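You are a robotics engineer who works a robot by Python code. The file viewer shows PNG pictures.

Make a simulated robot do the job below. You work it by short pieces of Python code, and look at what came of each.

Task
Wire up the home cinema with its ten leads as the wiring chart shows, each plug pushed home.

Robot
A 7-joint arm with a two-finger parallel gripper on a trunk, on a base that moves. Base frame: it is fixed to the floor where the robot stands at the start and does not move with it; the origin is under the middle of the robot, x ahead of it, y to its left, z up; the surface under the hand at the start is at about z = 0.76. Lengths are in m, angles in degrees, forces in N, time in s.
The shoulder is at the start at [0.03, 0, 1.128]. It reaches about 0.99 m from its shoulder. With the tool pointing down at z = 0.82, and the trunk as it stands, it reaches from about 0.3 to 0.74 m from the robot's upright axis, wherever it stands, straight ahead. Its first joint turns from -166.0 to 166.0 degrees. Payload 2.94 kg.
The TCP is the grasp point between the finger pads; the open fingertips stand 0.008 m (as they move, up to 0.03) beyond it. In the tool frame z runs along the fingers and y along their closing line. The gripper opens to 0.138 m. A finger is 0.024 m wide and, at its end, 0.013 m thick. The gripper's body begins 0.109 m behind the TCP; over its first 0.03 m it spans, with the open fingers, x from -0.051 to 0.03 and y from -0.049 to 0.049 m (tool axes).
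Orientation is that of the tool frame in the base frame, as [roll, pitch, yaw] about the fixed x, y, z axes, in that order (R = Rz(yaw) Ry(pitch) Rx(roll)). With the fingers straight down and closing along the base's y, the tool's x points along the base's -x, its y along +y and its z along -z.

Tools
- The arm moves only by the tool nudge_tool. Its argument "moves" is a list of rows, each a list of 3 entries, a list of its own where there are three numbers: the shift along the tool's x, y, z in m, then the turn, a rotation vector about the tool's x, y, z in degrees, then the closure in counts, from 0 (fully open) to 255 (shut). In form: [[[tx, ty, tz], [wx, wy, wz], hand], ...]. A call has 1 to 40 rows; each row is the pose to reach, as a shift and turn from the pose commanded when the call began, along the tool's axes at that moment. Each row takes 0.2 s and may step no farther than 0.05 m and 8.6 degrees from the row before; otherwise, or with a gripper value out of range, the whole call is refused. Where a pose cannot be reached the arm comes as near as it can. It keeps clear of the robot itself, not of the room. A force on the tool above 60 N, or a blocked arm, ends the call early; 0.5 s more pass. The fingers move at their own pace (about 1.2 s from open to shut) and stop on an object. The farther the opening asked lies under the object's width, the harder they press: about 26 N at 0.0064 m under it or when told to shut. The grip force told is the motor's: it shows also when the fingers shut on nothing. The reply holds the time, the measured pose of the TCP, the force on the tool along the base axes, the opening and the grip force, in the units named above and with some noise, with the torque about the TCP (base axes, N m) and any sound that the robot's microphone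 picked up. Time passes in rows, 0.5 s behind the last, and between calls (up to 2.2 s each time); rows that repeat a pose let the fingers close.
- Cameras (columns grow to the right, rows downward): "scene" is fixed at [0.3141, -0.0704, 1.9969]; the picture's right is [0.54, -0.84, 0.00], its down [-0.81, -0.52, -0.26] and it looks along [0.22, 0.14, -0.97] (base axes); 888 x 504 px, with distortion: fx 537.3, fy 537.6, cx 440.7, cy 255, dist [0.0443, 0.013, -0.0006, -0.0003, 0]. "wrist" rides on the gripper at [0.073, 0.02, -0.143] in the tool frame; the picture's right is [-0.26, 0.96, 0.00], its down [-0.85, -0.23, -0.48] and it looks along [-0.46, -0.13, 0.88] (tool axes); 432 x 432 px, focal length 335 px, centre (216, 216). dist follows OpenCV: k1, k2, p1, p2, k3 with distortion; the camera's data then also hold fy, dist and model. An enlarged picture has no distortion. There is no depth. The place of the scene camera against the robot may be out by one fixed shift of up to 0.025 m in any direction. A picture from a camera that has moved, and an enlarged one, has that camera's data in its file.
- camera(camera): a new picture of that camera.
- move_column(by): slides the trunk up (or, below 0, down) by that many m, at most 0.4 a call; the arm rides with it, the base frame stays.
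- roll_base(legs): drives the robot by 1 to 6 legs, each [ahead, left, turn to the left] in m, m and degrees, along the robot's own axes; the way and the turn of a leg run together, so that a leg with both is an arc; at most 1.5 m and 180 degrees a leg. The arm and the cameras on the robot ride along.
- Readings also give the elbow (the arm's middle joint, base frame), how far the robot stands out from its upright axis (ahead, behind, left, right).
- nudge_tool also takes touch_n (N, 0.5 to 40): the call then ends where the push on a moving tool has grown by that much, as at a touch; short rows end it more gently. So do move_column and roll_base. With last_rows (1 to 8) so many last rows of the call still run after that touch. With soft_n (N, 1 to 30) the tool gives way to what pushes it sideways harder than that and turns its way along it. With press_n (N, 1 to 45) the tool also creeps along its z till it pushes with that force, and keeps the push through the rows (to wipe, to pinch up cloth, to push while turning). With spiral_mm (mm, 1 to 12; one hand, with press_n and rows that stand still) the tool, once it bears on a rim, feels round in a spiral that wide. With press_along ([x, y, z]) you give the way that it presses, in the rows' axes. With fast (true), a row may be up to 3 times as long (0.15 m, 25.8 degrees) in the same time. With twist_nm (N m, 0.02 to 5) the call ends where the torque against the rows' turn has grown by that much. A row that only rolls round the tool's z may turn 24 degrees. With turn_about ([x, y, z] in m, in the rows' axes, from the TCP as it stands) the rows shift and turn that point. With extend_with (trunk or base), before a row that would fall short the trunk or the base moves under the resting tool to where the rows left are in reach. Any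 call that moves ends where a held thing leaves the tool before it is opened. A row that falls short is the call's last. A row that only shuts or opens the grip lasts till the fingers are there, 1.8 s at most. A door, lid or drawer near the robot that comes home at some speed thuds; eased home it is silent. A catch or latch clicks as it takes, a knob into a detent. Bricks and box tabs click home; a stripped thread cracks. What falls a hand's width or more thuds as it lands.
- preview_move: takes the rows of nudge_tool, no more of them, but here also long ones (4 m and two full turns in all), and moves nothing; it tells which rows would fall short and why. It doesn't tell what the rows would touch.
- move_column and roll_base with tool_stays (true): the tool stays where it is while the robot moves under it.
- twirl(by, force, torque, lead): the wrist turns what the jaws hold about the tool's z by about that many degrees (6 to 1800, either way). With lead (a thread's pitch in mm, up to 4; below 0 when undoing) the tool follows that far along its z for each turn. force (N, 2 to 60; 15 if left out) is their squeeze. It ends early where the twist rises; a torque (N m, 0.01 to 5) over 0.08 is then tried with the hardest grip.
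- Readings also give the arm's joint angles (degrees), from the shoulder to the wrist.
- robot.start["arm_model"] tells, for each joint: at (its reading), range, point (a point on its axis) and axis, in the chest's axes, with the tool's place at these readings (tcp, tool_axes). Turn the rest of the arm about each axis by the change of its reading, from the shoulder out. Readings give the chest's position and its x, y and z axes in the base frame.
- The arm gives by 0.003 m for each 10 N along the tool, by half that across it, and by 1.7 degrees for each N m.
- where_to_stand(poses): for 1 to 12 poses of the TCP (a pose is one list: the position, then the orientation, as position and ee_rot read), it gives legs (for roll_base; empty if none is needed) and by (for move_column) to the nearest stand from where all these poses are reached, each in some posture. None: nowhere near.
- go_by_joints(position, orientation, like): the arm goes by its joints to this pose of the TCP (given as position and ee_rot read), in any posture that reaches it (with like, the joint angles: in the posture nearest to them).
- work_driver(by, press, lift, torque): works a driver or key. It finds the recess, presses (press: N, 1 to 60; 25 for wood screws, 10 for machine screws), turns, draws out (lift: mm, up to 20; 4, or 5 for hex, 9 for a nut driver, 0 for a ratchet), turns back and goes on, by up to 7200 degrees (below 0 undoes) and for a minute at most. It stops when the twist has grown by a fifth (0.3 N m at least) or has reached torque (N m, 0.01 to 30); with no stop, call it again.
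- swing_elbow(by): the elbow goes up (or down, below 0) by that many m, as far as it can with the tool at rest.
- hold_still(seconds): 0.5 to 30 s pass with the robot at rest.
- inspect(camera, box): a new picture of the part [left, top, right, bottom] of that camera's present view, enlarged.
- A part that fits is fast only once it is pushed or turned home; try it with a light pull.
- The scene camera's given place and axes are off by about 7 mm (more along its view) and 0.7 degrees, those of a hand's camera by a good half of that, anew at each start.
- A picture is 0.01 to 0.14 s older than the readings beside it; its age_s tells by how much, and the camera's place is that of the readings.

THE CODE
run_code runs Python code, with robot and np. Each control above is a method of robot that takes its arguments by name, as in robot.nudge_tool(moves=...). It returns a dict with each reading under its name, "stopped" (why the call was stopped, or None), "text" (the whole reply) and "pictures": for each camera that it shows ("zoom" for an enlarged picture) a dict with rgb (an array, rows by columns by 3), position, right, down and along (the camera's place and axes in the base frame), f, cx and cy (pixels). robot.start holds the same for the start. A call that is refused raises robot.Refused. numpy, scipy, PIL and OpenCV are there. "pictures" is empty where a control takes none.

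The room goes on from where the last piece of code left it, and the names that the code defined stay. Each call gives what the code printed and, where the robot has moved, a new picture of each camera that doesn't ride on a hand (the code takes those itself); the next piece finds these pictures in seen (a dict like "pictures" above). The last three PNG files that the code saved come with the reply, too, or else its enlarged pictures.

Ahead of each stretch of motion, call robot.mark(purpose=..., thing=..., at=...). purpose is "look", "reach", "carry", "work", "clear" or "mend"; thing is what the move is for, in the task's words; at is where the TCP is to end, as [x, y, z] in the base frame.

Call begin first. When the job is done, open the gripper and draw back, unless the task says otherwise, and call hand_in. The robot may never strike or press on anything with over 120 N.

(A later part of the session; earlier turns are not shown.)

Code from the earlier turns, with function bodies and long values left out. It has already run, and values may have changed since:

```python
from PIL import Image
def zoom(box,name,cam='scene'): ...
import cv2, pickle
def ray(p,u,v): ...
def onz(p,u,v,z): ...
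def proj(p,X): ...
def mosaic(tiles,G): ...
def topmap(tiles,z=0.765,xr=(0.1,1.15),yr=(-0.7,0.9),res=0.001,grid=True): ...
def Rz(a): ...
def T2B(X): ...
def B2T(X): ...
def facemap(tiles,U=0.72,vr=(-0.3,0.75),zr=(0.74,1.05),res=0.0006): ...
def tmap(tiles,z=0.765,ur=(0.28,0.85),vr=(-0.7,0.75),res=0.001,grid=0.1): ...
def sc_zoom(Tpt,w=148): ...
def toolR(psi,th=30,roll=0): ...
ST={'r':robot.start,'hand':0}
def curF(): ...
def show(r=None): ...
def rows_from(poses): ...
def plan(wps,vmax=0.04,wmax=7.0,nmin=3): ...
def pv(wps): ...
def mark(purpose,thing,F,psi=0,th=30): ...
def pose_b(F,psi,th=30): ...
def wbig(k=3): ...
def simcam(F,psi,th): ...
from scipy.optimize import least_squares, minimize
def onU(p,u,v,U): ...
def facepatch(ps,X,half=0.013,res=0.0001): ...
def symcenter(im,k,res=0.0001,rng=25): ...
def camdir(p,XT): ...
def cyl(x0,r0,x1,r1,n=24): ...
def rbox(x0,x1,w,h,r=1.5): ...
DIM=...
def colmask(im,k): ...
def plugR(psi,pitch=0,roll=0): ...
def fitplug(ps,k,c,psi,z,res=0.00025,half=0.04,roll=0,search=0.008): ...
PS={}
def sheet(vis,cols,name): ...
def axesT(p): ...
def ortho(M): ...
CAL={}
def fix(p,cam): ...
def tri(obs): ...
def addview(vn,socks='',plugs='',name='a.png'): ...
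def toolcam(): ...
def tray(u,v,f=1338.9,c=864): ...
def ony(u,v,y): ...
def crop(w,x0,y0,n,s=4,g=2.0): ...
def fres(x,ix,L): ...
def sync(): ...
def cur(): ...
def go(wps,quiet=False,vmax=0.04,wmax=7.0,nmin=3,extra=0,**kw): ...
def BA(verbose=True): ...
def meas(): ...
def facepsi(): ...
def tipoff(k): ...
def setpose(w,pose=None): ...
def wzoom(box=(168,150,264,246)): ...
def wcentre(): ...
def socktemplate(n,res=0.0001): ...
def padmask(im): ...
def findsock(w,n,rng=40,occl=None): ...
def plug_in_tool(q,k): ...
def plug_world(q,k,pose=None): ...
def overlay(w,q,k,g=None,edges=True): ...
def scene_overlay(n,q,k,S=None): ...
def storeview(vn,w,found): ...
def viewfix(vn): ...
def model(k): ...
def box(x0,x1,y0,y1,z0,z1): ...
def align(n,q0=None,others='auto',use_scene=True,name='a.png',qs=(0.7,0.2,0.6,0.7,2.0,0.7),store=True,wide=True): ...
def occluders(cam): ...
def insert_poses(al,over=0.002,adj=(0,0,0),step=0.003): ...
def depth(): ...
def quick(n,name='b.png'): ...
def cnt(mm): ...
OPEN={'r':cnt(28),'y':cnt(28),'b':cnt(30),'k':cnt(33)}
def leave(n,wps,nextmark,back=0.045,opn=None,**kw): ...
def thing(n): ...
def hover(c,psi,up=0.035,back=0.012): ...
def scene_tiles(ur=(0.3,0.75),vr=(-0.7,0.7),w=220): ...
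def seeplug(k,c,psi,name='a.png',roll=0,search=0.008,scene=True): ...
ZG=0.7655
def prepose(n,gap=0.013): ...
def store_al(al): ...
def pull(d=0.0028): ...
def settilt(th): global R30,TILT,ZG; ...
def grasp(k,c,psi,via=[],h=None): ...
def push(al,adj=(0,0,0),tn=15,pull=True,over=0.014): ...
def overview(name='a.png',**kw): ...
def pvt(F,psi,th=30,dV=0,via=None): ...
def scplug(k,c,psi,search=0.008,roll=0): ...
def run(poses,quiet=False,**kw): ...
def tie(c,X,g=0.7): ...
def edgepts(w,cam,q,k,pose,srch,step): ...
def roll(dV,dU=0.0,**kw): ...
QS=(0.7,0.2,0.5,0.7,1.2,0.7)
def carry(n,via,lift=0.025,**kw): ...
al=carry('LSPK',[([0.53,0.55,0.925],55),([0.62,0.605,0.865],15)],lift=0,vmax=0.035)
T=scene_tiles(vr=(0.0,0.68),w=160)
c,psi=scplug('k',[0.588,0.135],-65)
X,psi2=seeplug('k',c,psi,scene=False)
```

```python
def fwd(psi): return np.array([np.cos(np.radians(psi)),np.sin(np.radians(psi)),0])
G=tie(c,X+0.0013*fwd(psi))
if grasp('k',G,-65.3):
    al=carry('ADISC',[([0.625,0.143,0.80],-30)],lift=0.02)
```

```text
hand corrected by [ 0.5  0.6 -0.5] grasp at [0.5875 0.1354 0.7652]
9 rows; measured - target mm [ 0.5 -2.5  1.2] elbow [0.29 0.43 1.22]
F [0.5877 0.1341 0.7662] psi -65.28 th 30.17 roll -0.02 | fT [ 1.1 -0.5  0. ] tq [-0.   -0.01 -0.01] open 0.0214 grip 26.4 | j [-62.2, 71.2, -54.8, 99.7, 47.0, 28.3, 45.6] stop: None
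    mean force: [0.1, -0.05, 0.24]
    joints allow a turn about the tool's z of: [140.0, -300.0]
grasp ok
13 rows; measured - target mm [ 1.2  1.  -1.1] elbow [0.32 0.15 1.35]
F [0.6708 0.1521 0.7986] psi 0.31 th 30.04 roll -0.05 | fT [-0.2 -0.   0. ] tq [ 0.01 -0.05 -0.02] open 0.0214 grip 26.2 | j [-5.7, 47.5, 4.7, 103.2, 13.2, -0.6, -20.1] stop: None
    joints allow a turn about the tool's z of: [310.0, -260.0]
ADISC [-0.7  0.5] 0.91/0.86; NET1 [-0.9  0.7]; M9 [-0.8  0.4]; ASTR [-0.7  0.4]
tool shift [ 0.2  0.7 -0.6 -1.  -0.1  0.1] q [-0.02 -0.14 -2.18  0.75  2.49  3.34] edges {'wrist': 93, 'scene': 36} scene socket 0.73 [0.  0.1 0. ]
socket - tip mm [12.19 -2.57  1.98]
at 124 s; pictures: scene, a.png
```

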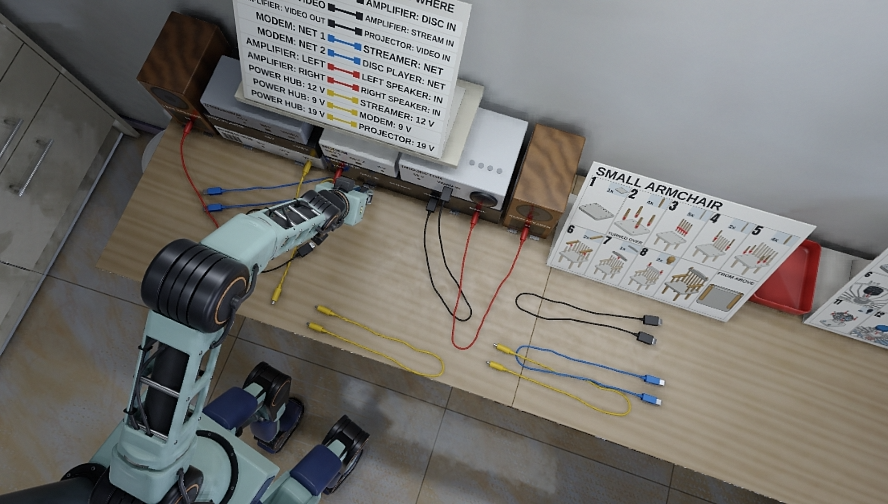

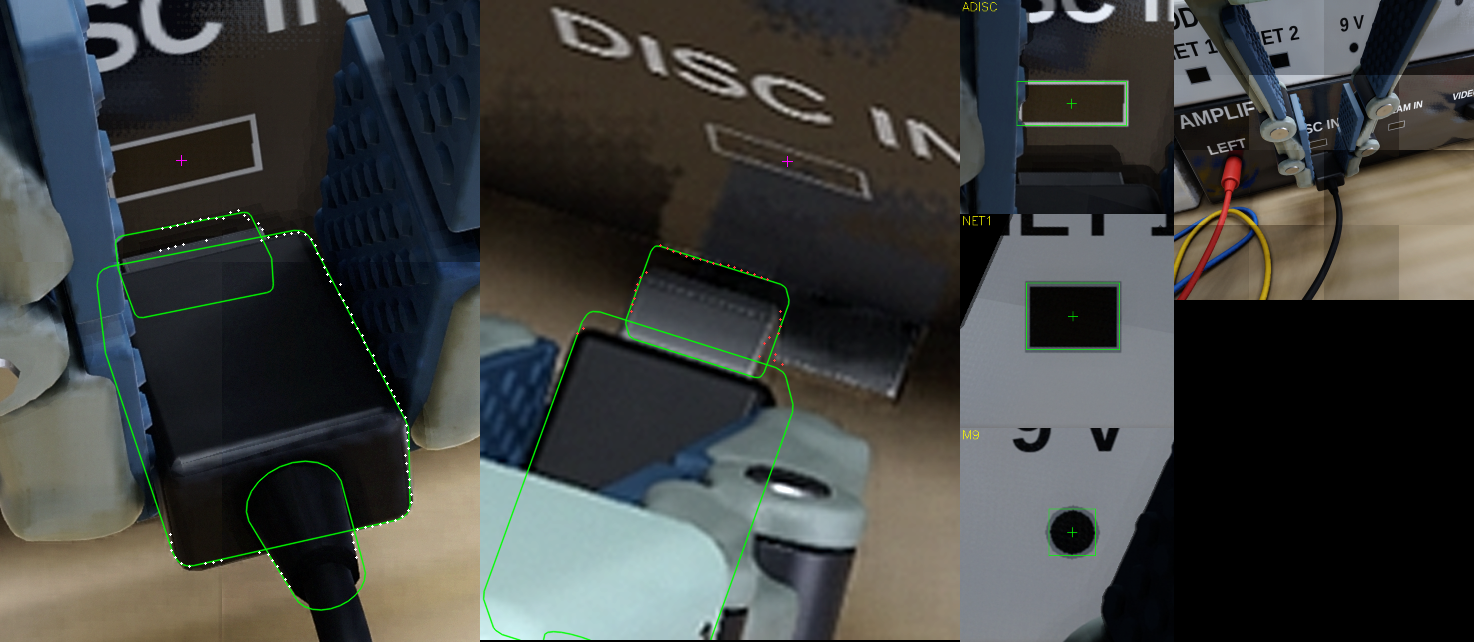

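```python
al=align('ADISC',q0=[-1.4,0,-1.9,0.3,0,0],qs=(0.5,0.2,0.4,0.5,0.6,0.4),wide=False)
```

```text
ADISC [-0.7  0.5] 0.91/0.86; NET1 [-0.9  0.6]; M9 [-0.8  0.4]; ASTR [-0.7  0.4]
tool shift [-0.4  0.8 -0.3 -0.7  0.1  0.1] q [-1.69  0.02 -1.44  0.02 -0.33 -0.11] edges {'wrist': 98, 'scene': 53} scene socket 0.73 [0.  0.1 0. ]
socket - tip mm [14.37 -2.48  2.22]
at 124 s; pictures: a.png
```

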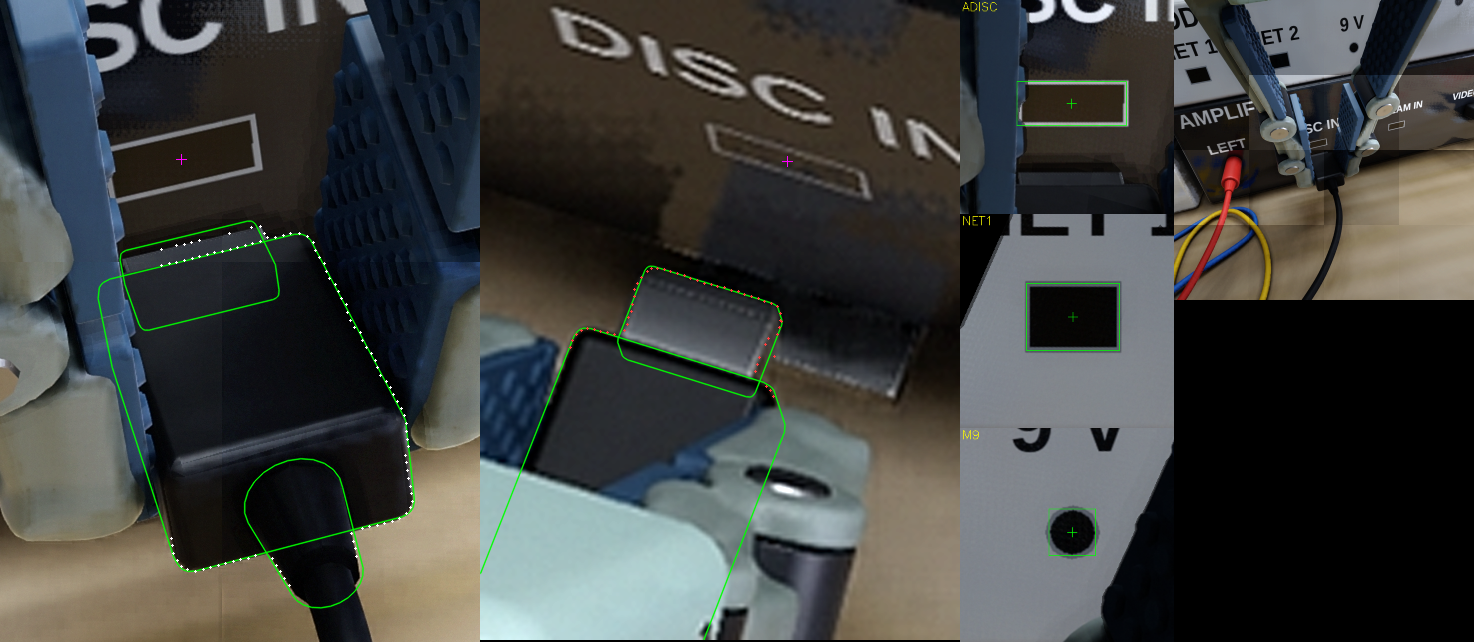

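```python
r=push(al); store_al(al)
def model(k):
    d=DIM[k]; L=d['L']/2
    if k in'ry':
        body=np.vstack([cyl(-L,5.5,L,6.45),cyl(-L+0.3,6.15,-L+1,6.45)]); rel=cyl(-L,4.1,-L-10,2.9)
    else: body=rbox(-L,L,d['w'],d['h']); rel=cyl(-L,4.2,-L-10,3.0)
    pin={'r':np.vstack([cyl(L,1.72,L+12.0,1.72),cyl(L+13.3,1.2,L+14,0.3)]),'y':np.vstack([cyl(L,2.72,L+7.25,2.72),cyl(L+9.2,1.9,L+10,0.5)]),'k':np.vstack([rbox(L,L+7.6,14,4.4,0.6),rbox(L+7,L+9,12.6,2.6,0.4)]),'b':np.vstack([rbox(L,L+10.6,11.7,8,0.5),rbox(L+10,L+12,10,6.2,0.4)])}[k]
    return body,rel,pin
def inhand(k,name=None):
    wc=wcentre(); ps=cur(); w=setpose(wc); q0=np.array(ST['q'],float); qs=np.array([1.2,0.2,0.7,0.7,0.8,0.5]); best=None
    for d in(-2,-1,0,1,2):
        x=q0+d*np.array([0.55,0,0.83,0,0,0])
        for srch in(0.9,0.6,0.45):
            E=edgepts(w,'wrist',x,k,ps,srch,0.7)
            def res(x):
                c,Rp=plug_world(x,k,ps); uv=proj(w,T2B(np.array([a[0] for a in E])@Rp.T+c))
                return np.r_[(x-q0)/qs,((uv-np.array([a[1] for a in E]))*np.array([a[2] for a in E])).sum(1)*E[0][3]/0.2*np.array([0.4 if a[4]==1 else 1 for a in E])]
            x=least_squares(res,x,loss='soft_l1').x
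        g=cv2.GaussianBlur(np.log(wc['rgb'].astype(np.float32)+12),(0,0),1); e=res(x)[6:]
        sc=sum(min(np.linalg.norm(g[int(a[1][1]+3*a[2][1]),int(a[1][0]+3*a[2][0])]-g[int(a[1][1]-3*a[2][1]),int(a[1][0]-3*a[2][0])]),0.8) for a,ee in zip(E,e) if abs(ee)<1)-0.15*(((x-q0)/qs)**2).sum()
        if best is None or sc>best[0]: best=(sc,x,E)
    ST['q']=best[1]; print('in hand q',np.round(best[1],2),'score %.1f'%best[0])
    ST['ihim']=np.ascontiguousarray(overlay(wc,best[1],k)[170:812,210:690])
    if name: Image.fromarray(ST['ihim']).save(name)
def carry(n,via,lift=0.025,**kw):
    pre=prepose(n); mark('carry',thing(n),pre,0,TILT); F,psi,th,_=curF(); psi=ST['psi']
    go([(F+[0,0,lift],psi,th,255)]*(lift>0)+[(v[0],v[1],TILT,255) for v in via]+[(pre,facepsi(),TILT,255)],**kw); ST['psi']=0
    return align(n,qs=(0.7,0.2,0.5,0.6,1.0,0.5),wide=False)
def grasp(k,c,psi,via=[],h=None,dz=0):
    th=TILT; h=h or ST['hand']; G=np.array([c[0],c[1],ZG+dz]); R=toolR(psi,th)
    poses,K=plan(via+[(G,psi,th,h)],vmax=0.04 if via else 0.015); poses+=[(G,R,h),(G,R,255),(G,R,255),(G,R,255)]; ST['psi']=psi
    r=run(poses); ST['q']=np.array([0,0,(CAL['zt']+DIM[k]['h']/2000-(curF()[0][2]+G[2])/2)*1e3,0,0,0]); ok=abs(r['opening']*1e3-DIM[k]['w'])<1.0 and r['stopped'] is None
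    print('grasp ok' if ok else 'GRASP DOUBTFUL')
    inhand(k,None if ok else 'c.png'); return ok
Image.fromarray(sc_zoom([0.5,0.25,0.77])['rgb']).save('a.png')
```

```text
16 rows; measured - target mm [-10.7  -0.2   0.4] elbow [0.32 0.15 1.34]
F [0.6948 0.1503 0.8009] psi 0.05 th 30.31 roll 0.40 | fT [1.2 0.3 1. ] tq [ 0.01 -0.08 -0.01] open 0.0214 grip 25.6 | j [-6.2, 49.4, 4.0, 98.1, 13.3, 2.4, -19.5] stop: None
    joints allow a turn about the tool's z of: [250.0, -240.0]
    a touch in row 13; it went on from row 14
    heard: snap
tip - socket [array([10.1, -0.2,  0.4]), array([10.1, -0.2,  0.4])] pin 9
HOME
at 128 s; pictures: scene, b.png, a.png
```

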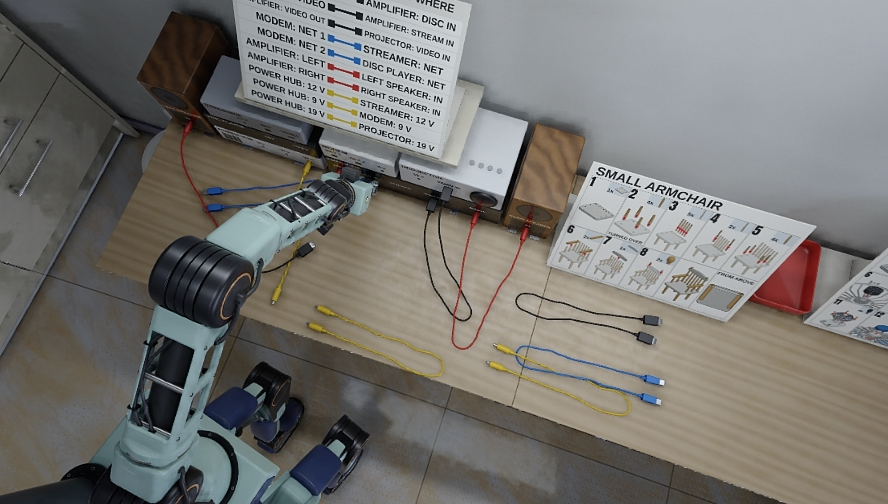

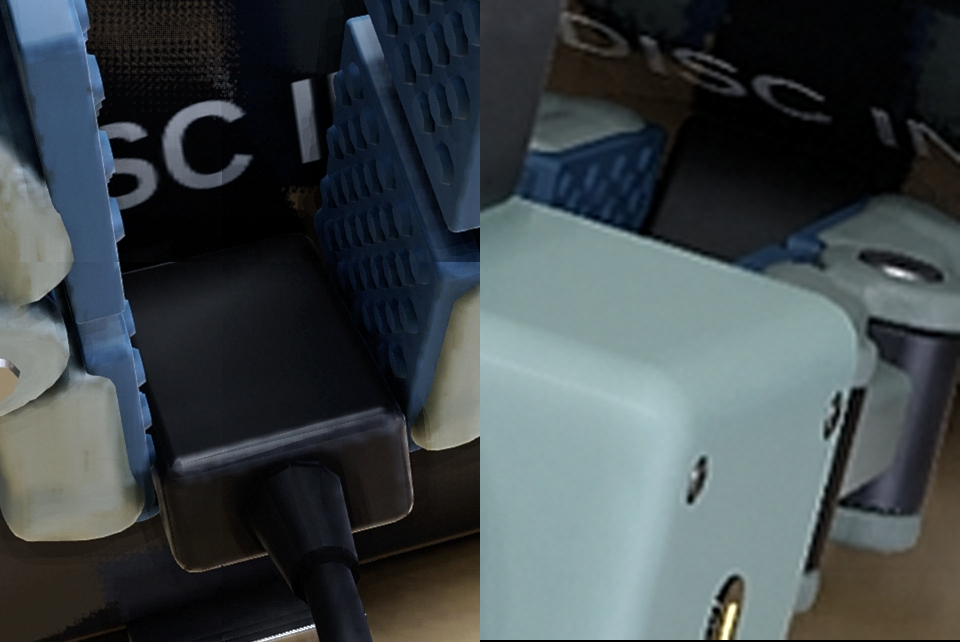

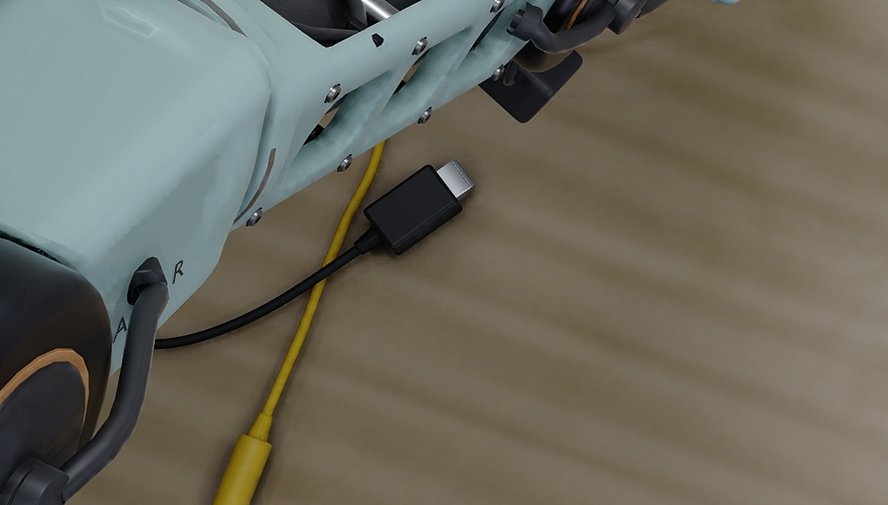

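```python
c,psi=scplug('k',[0.503,0.236],-35)
leave('ADISC',[([0.56,0.20,0.845],-15,30,cnt(31)),(hover(c,psi),psi,30,cnt(30))],('reach',thing('DVID'),c,psi),opn=cnt(32))
X,psi2=seeplug('k',c,psi,scene=False)
```

```text
scene sees [0.5034 0.2406 0.7652] -32.9
released: open 0.0321 f [-0.6 -0.2  0.8]
9 rows; measured - target mm [ 0.1 -1.1 -1.5] elbow [0.21 0.39 1.37]
F [0.4933 0.2462 0.7989] psi -32.93 th 30.15 roll 0.03 | fT [ 0.3 -0.2  0.2] tq [ 0.01 -0.01  0.  ] open 0.0298 grip 0.0 | j [-66.2, 43.7, -33.3, 129.1, 57.1, -5.0, 4.9] stop: None
    joints allow a turn about the tool's z of: [200.0, -330.0]
wrist [0.5001 0.2415 0.7652] -35.4
at 131 s; pictures: scene, a.png
```

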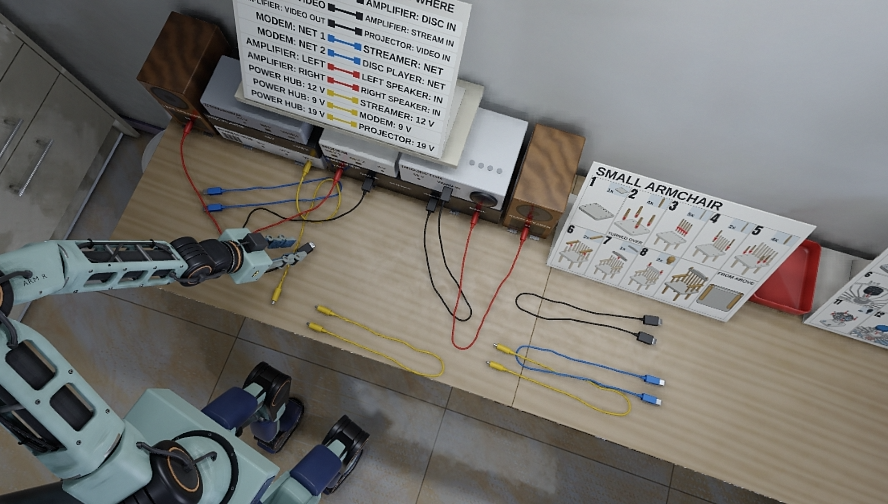

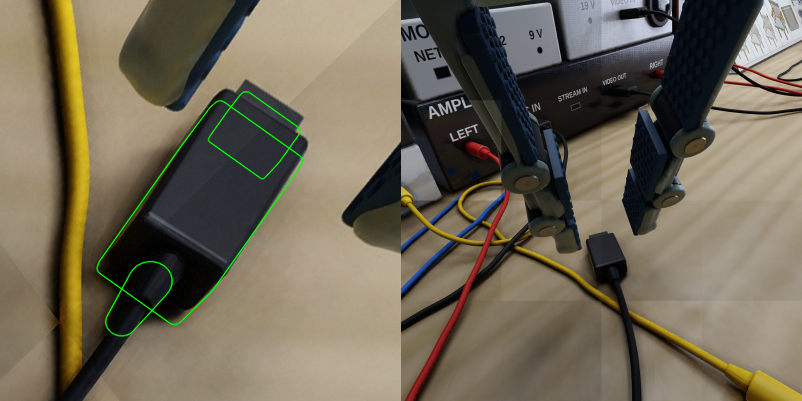

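```python
G=tie(c,X+0.0025*fwd(psi))
if grasp('k',G,-33.3,dz=0.0032):
    Image.fromarray(ST['ihim']).save('b.png')
    al=carry('DVID',[([0.57,0.285,0.84],-15)],lift=0.04)
```

```text
hand corrected by [0.6 0.5 0.2] grasp at [0.503  0.2405 0.7652]
9 rows; measured - target mm [-2.1  0.5  1.7] elbow [0.25 0.38 1.36]
F [0.502  0.2407 0.7696] psi -33.32 th 30.07 roll -0.09 | fT [ 0.9 -0.9  0.5] tq [-0.01  0.03  0.02] open 0.021 grip 25.5 | j [-59.4, 47.0, -26.7, 126.5, 54.7, -8.8, 6.6] stop: None
    mean force: [0.13, 0.17, -0.06]
    joints allow a turn about the tool's z of: [200.0, -340.0]
grasp ok
in hand q [ 1.47  0.09 -4.31 -0.39 -1.4  -0.18] score 39.6
9 rows; measured - target mm [-0.3 -0.3 -0.3] elbow [0.28 0.31 1.36]
F [0.6679 0.3114 0.8451] psi 0.28 th 29.91 roll 0.06 | fT [ 0.5  0.2 -0.6] tq [0.02 0.01 0.05] open 0.021 grip 25.8 | j [-42.3, 44.2, -19.1, 101.6, 35.9, 8.4, -17.3] stop: None
    joints allow a turn about the tool's z of: [220.0, -250.0]
DVID [-1.  -1.2] 0.94/0.84; HUB9 [-0.8 -1.3]; HUB12 [-1.1 -1.4]; DNET [-0.7 -1.2]; SNET [-0.7 -0.9]; NET1 [-2.1 -1.2]; NET2 [-2.  -1.2]
tool shift [1.  0.9 0.7 0.1 0.7 1.1] q [ 2.3  -0.09 -4.9  -0.8  -1.12 -0.31] edges {'wrist': 102, 'scene': 58} scene socket 0.76 [0. 0. 0.]
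socket - tip mm [11.45 -1.45  0.7 ]
at 136 s; pictures: scene, b.png, a.png
```

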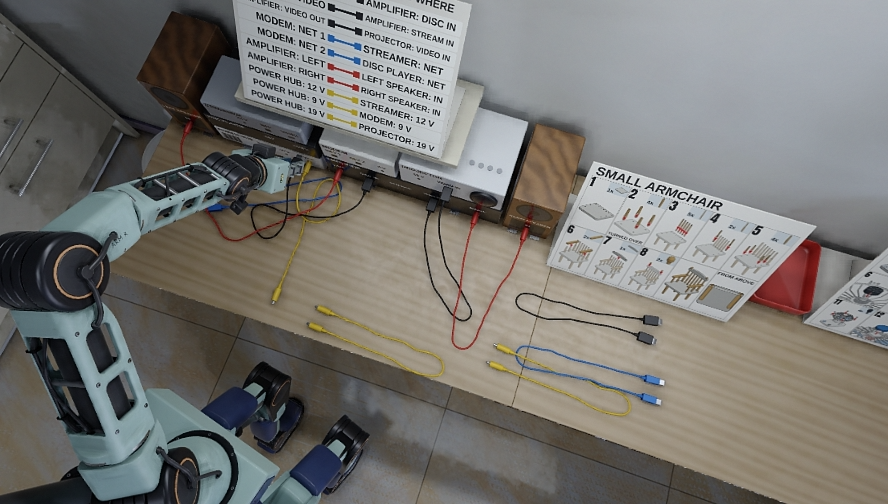

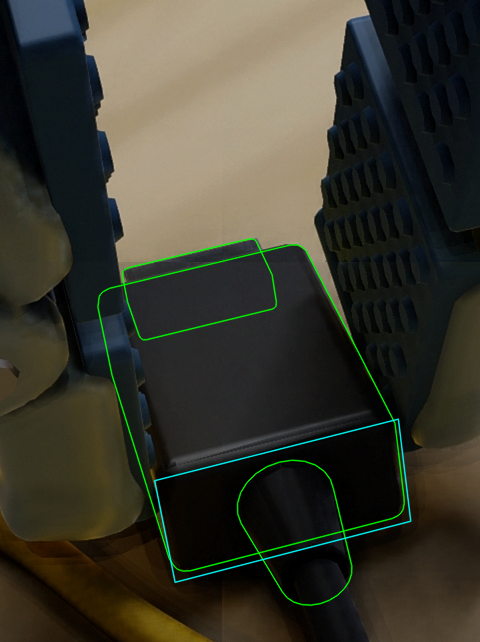

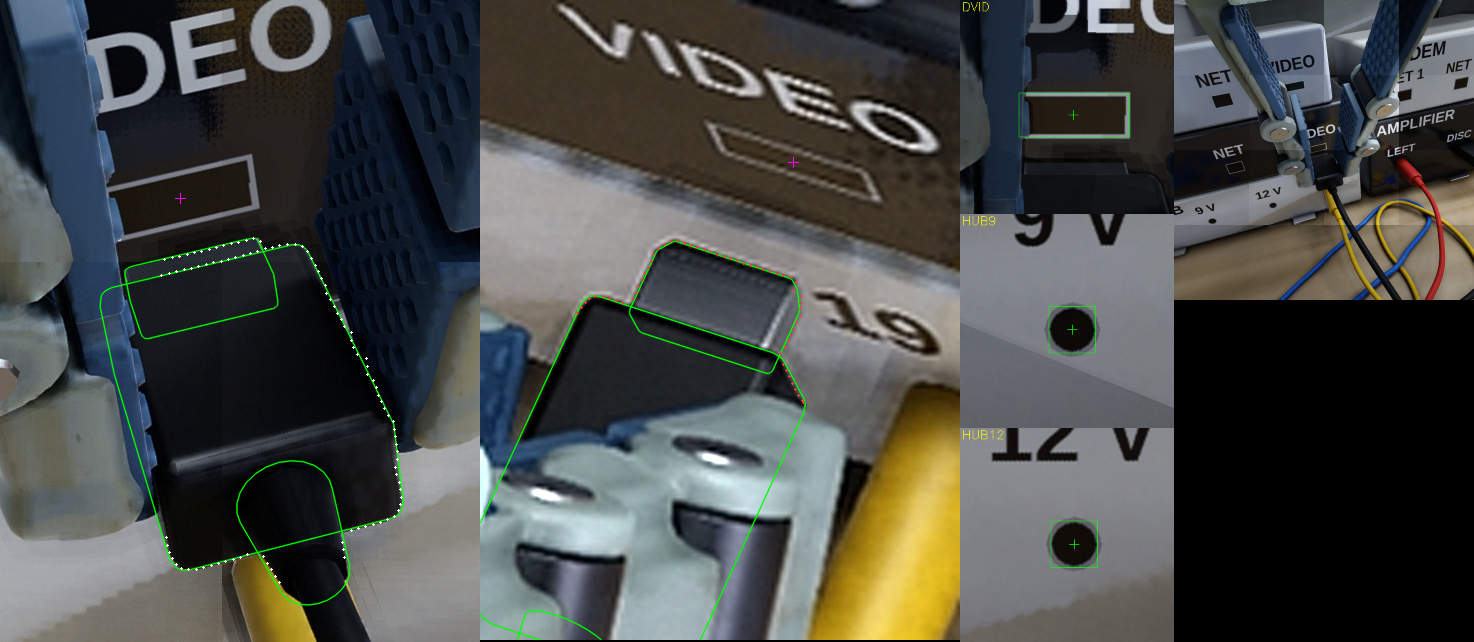

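```python
r=push(al); store_al(al); T=overview()
```

```text
16 rows; measured - target mm [-12.6  -0.5  -1.4] elbow [0.29 0.31 1.36]
F [0.6872 0.3096 0.8452] psi 0.95 th 31.20 roll 0.08 | fT [ 2.5  1.1 -1.3] tq [-0.01  0.04  0.01] open 0.021 grip 25.4 | j [-41.1, 46.0, -18.9, 98.8, 41.3, 8.1, -23.5] stop: None
    joints allow a turn about the tool's z of: [220.0, -250.0]
    a touch in row 12; it went on from row 14
    heard: snap
tip - socket [array([ 7. , -1.1, -0.7]), array([ 8.2, -0.5, -1.4])] pin 9
HOME
at 140 s; pictures: scene, b.png, a.png
```

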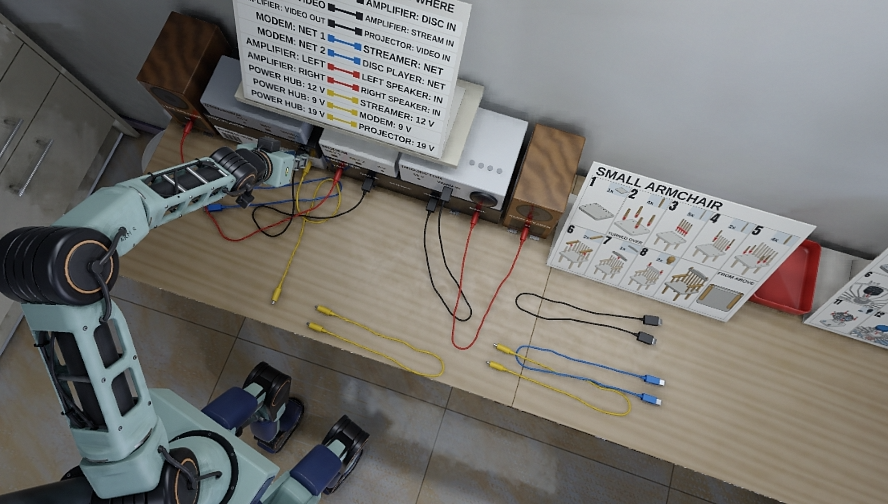

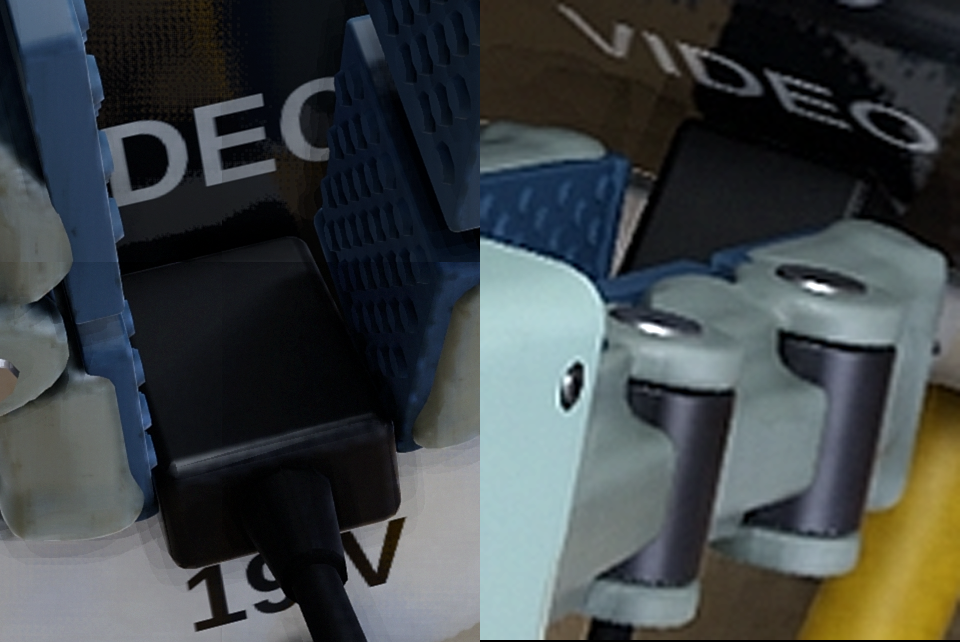

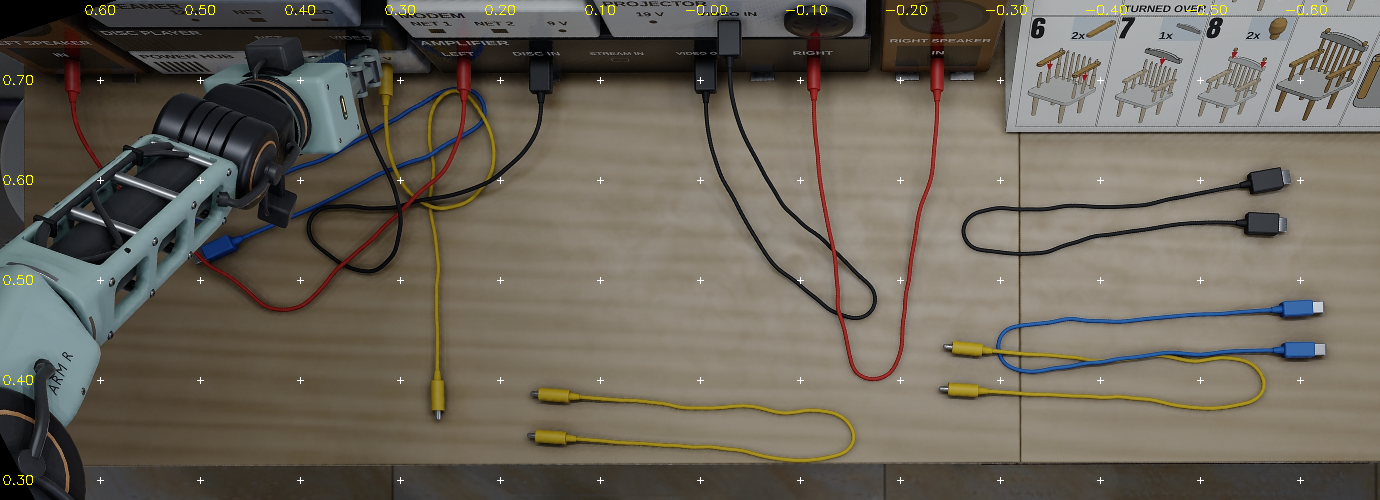

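```python
BA(verbose=True); CAL['zt']=0.7597
c=CAL['P']['bA1'].copy(); psi=PS['bA1'][1]; print(c,psi)
leave('DVID',[([0.59,0.41,0.87],55,30,OPEN['b']),(hover(c,psi),psi,30,OPEN['b'])],('reach',thing('NET2'),c,psi),opn=cnt(32),wmax=8)
X,psi2=seeplug('b',c,psi)
```

```text
sc [ -1.7  -12.22 -11.73  -6.74   6.89  -3.06] +- [1.79 1.41 1.14 1.46 1.13 1.04]
wr [  1.11  -3.73   7.86 -10.11  -1.41  -0.83] +- [0.25 0.25 0.36 0.86 1.11 0.84]
zt [759.42] +- [0.46]
face [708.15  -3.14] +- [0.42 1.12]
dz [799.17 841.07 787.1  799.23 874.09 894.12 799.11 901.03] +- [0.4  0.41 0.42 0.51 0.39 0.4  0.48 0.41]
scene rms mm 0.13 [] 
start rms mm 0.06 [] [ 0.7 -0.1 -0.  -0.7  0.1  1.1]
look rms mm 0.15 [] [ 0.4  0.7  0.   0.2 -1.4 -1.2]
h1 rms mm 0.08 [] [ 0.2 -0.9  0.8 -0.4 -0.7  0.7]
g1 rms mm 0.08 [] [ 0.6 -0.3 -0.7 -0.8 -0.6  1.1]
p1 rms mm 0.03 [] [-0.5  0.7 -0.3  0.4  0.4 -0.9]
alARIGHT rms mm 0.03 [] [-1.2  0.1 -0.4  0.5  0.  -0.6]
alAOUT rms mm 0.04 [] [-0.4 -0.7 -0.6  0.4 -0.5 -0.1]
alPVID rms mm 0.02 [] [-0.1 -0.2  1.2 -0.4  0.2  0. ]
alHUB19 rms mm 0.06 [] [-0.1  0.3  0.3  0.6  0.7  1.9]
alALEFT rms mm 0.08 [] [-0.3  0.2  0.1 -0.4  1.6  0.8]
alLSPK rms mm 0.01 [] [-0.2  0.  -0.3  0.3 -0.  -0. ]
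alADISC rms mm 0.05 [] [-0.1  0.1 -0.4  0.1 -0.6 -1.5]
alDVID rms mm 0.08 [] [ 0.9  0.   0.5  0.2  0.3 -1. ]
[0.57001873 0.49676006 0.76592298] 114.14192265888678
released: open 0.032 f [ 0.1  0.6 -0.8]
18 rows; measured - target mm [-0.9  2.2  1.2] elbow [0.38 0.19 1.23]
F [0.5743 0.4875 0.8019] psi 114.04 th 30.22 roll 0.07 | fT [-0.1  0.8  0.9] tq [-0.02 -0.01 -0.03] open 0.03 grip 0.1 | j [-10.3, 68.1, 34.9, 67.5, -3.1, 55.5, -99.6] stop: None
    joints allow a turn about the tool's z of: [300.0, -90.0]
wrist [0.5682 0.4981 0.7662] 114.5
scene [0.5671 0.4967 0.7662] 67.2
at 144 s; pictures: scene, a.png
```

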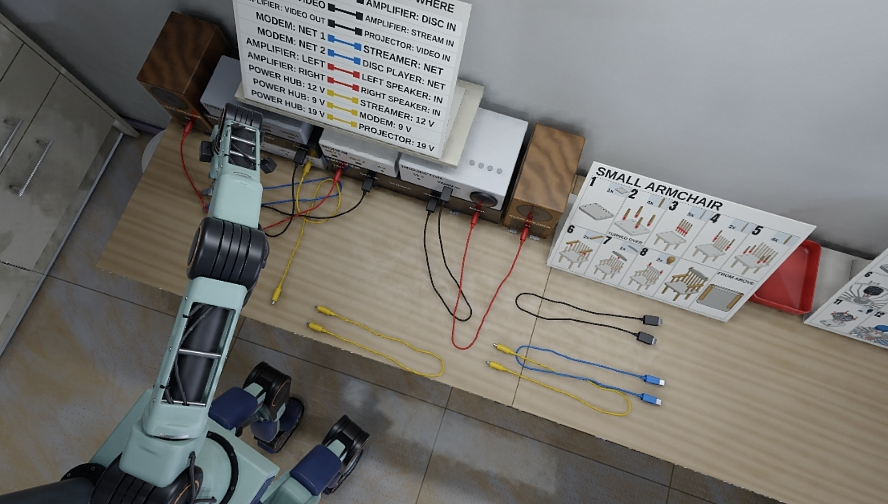

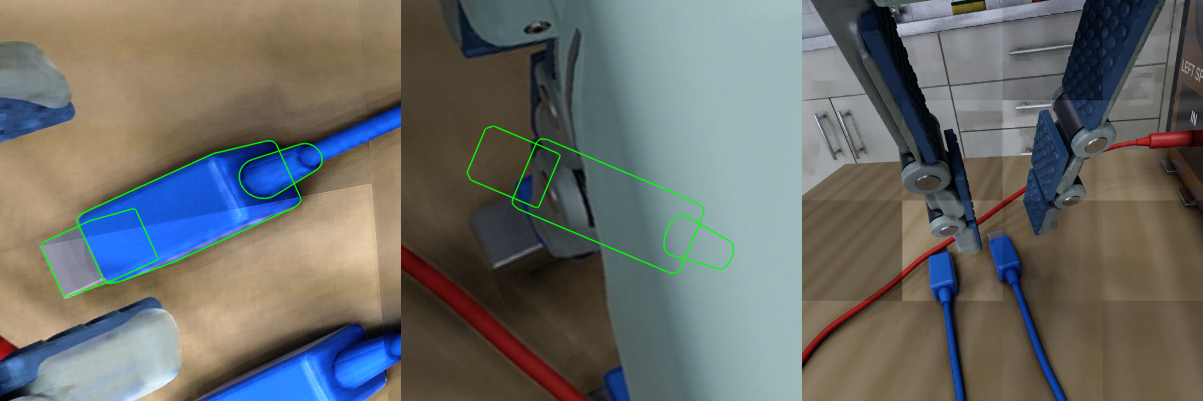

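```python
G=tie(c,X)
if grasp('b',G,114.3):
    Image.fromarray(ST['ihim']).save('b.png')
    F=curF()[0]; mark('carry',thing('NET2'),prepose('NET2'))
    go([(F+[-0.003,-0.005,0.04],112,30,255),([0.535,0.40,0.875],80,30,255),([0.55,0.25,0.89],30,30,255)],vmax=0.03); ST['psi']=30
Image.fromarray(sc_zoom([0.6,0.3,0.8],w=190)['rgb']).save('a.png')
Image.fromarray(np.clip(wbig(2)['rgb'][::-1,::-1]*1.5,0,255).astype(np.uint8)).save('c.png')
```

```text
hand corrected by [ 1.1 -0.4 -0.7] grasp at [0.5695 0.497  0.7662]
9 rows; measured - target mm [-3.   0.6  0.8] elbow [0.38 0.2  1.22]
F [0.568  0.4973 0.7659] psi 114.38 th 30.10 roll -0.12 | fT [-0.7 -0.2  0.5] tq [ 0.01 -0.01 -0.03] open 0.0153 grip 26.3 | j [-11.5, 71.5, 34.5, 67.4, -3.8, 52.0, -100.5] stop: None
    mean force: [0.21, -0.09, -0.18]
    joints allow a turn about the tool's z of: [300.0, -90.0]
grasp ok
in hand q [ 0.19 -0.02  0.07  0.21  0.53  0.12] score 41.6
16 rows; measured - target mm [-0.8 -0.2 -2.1] elbow [0.21 0.11 1.43]
F [0.5492 0.2498 0.8882] psi 30.02 th 30.10 roll -0.04 | fT [ 0.4 -0.4 -0.4] tq [ 0.01 -0.01  0.04] open 0.0153 grip 25.8 | j [16.0, 29.3, 31.5, 125.1, 28.1, 4.6, -63.2] stop: None
    joints allow a turn about the tool's z of: [280.0, -210.0]
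at 150 s; pictures: scene, b.png, a.png, c.png
```

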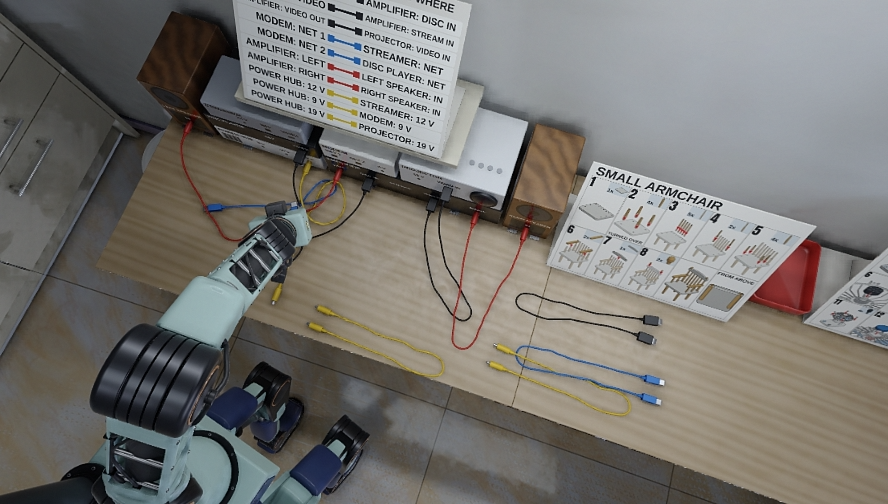

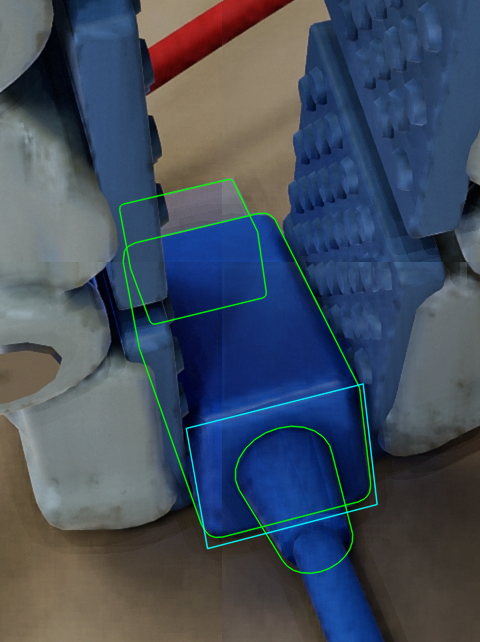

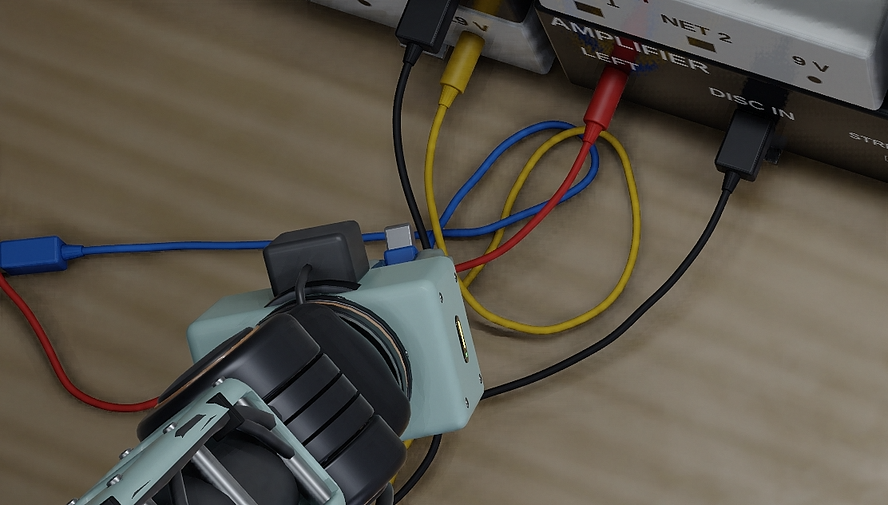

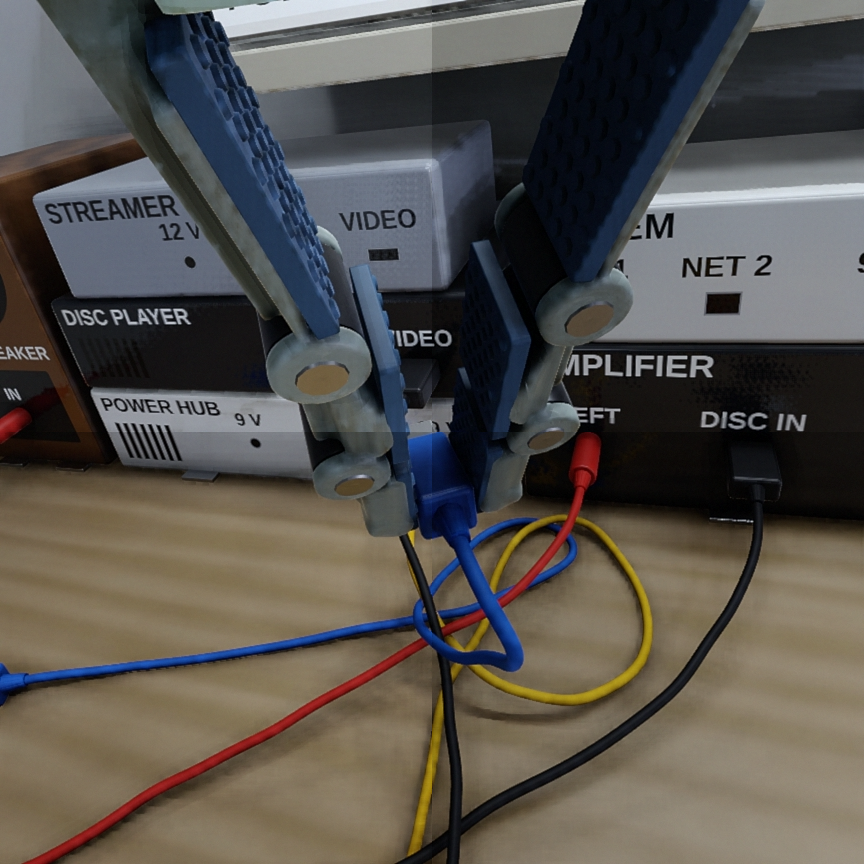

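```python
al=carry('NET2',[([0.615,0.19,0.88],10)],lift=0,vmax=0.025)
```

```text
9 rows; measured - target mm [ 2.9 -1.1  2.4] elbow [0.28 0.21 1.39]
F [0.6695 0.1681 0.8758] psi 0.06 th 30.07 roll -0.23 | fT [ 0.3  1.4 -0.2] tq [ 0.01  0.01 -0.01] open 0.0153 grip 25.6 | j [-18.0, 37.9, -8.2, 104.6, 35.9, 9.3, -35.7] stop: None
    joints allow a turn about the tool's z of: [240.0, -230.0]
NET2 [-1.5 -0.4] 0.79/0.34; NET1 [ 0.4 -0.9]; M9 [-0.4 -1.2]; ASTR [-0.1 -1.6]; P19 [-0.5 -1.3]
tool shift [ 0.8  0.7  0.4 -5.4 -0.2 -2.8] q [ 0.73 -0.16 -0.39  0.67  1.31  0.38] edges {'wrist': 76, 'scene': 56} scene socket 0.97 [ 0.  -0.1  0. ]
socket - tip mm [ 9.62 -0.87 -2.31]
at 153 s; pictures: scene, a.png
```

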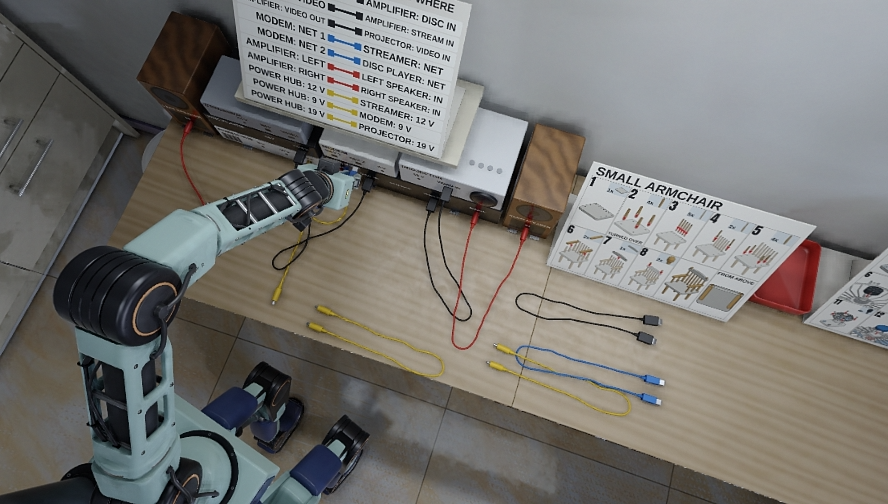

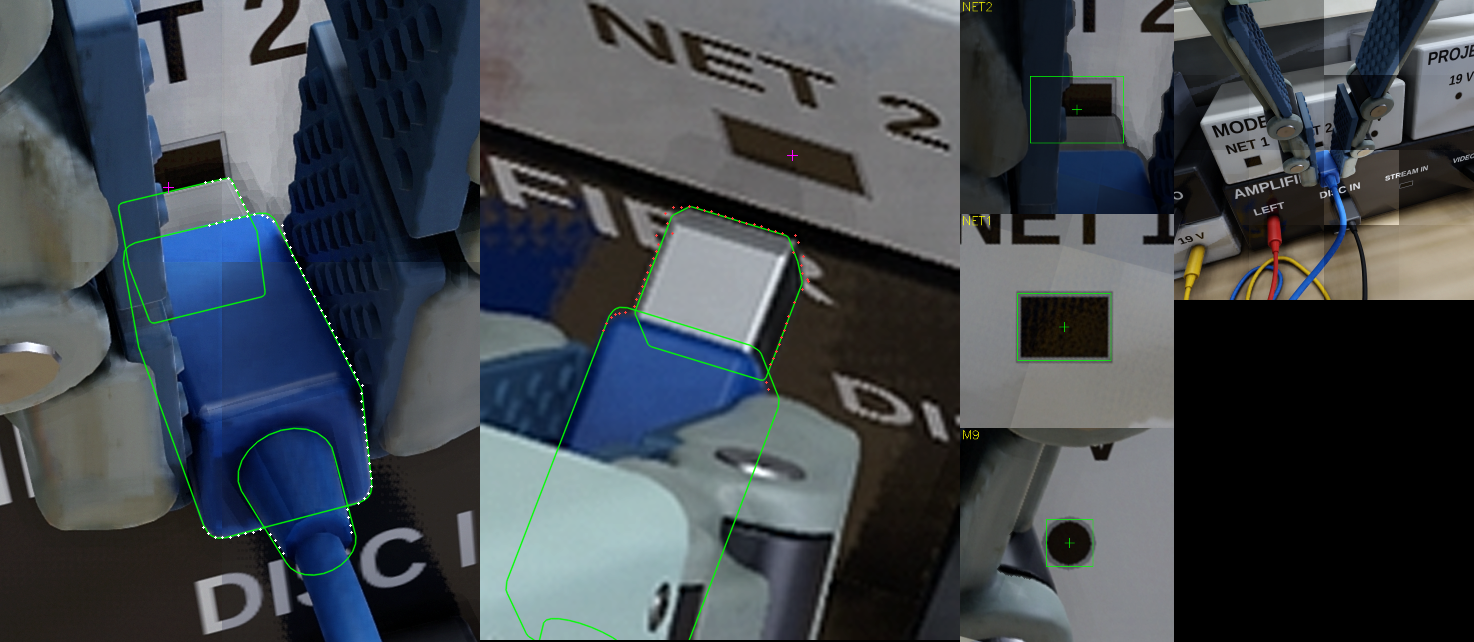

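```python
_fs=findsock
def findsock(w,n,rng=40,occl=None):
    X,sc,fr,v=_fs(w,n,rng,occl)
    if occl is not None and sc<0.86: sc=0
    return X,sc,fr,v
al=align('NET2',qs=(0.7,0.2,0.5,0.6,1.0,0.5),wide=False)
```

```text
NET2 [-1.6 -0.4] 0.00/0.35; NET1 [ 0.4 -0.9]; M9 [-0.4 -1.2]; ASTR [-0.1 -1.6]; P19 [-0.5 -1.3]
tool shift [ 0.9  0.2  0.7 -2.   0.2 -1.8] q [ 0.39 -0.08 -0.13  0.73  1.22  0.51] edges {'wrist': 76, 'scene': 53} scene socket 0.97 [ 0.  -0.1  0. ]
socket - tip mm [ 9.82 -0.61 -2.87]
at 153 s; pictures: a.png
```

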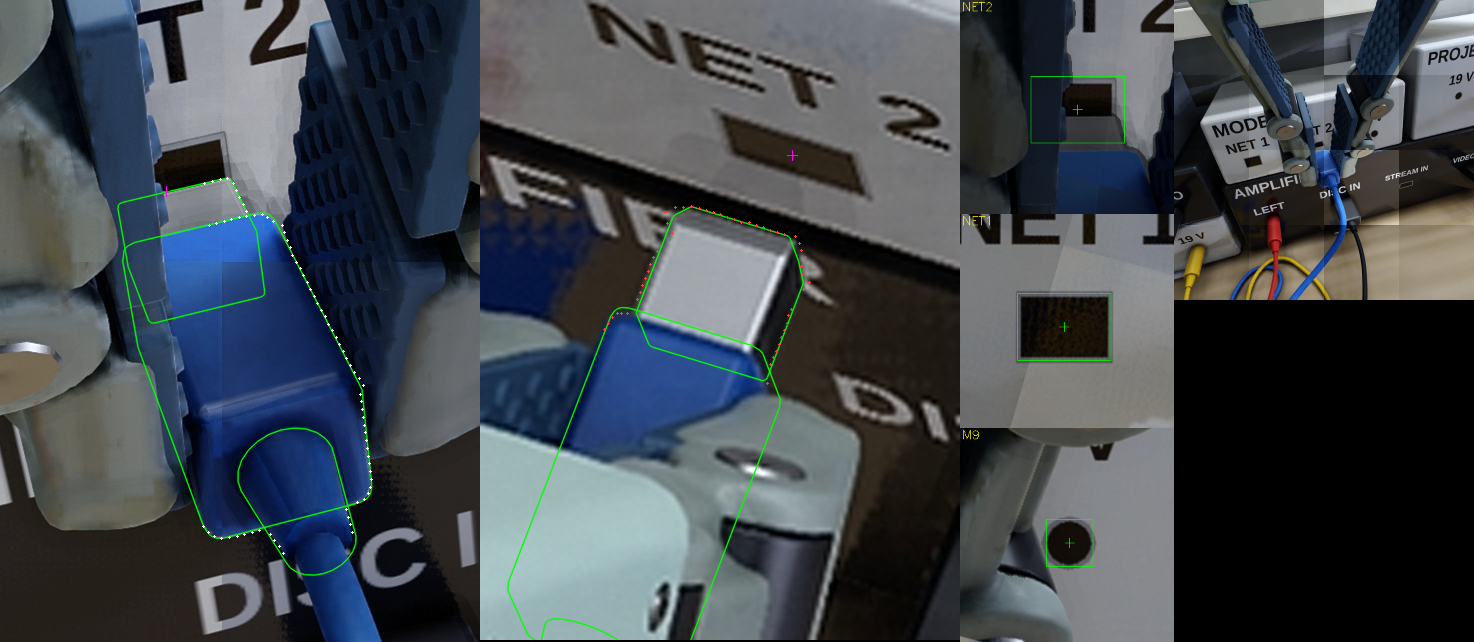

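```python
r=push(al,pull=False); store_al(al)
if r['home']: r=pull(0.003)
T=overview()
```

```text
14 rows; measured - target mm [-12.3   0.4   0.3] elbow [0.29 0.23 1.38]
F [0.6954 0.1683 0.8741] psi -0.52 th 28.33 roll -0.29 | fT [-3.1  0.1  0.8] tq [ 0.   -0.1   0.03] open 0.0153 grip 26.1 | j [-23.2, 42.0, -15.4, 97.4, 37.9, 16.2, -34.2] stop: stopped in row 14: the force on the tool changed by as much as was asked; the commanded pose now lies on the row's line, as far along as the tool got
    joints allow a turn about the tool's z of: [230.0, -220.0]
    heard: snap
    stopped in row 14: the force on the tool changed by as much as was asked; the commanded pose now lies on the row's line, as far along as the tool got
tip - socket [array([15.2,  0.5, -0.3]), array([13.7,  0.5,  0.1])] pin 12
HOME
pull ['mean force: [2.71, -0.12, -0.53]'] tip - socket [13.2  0.4  0.1]
at 157 s; pictures: scene, b.png, a.png
```

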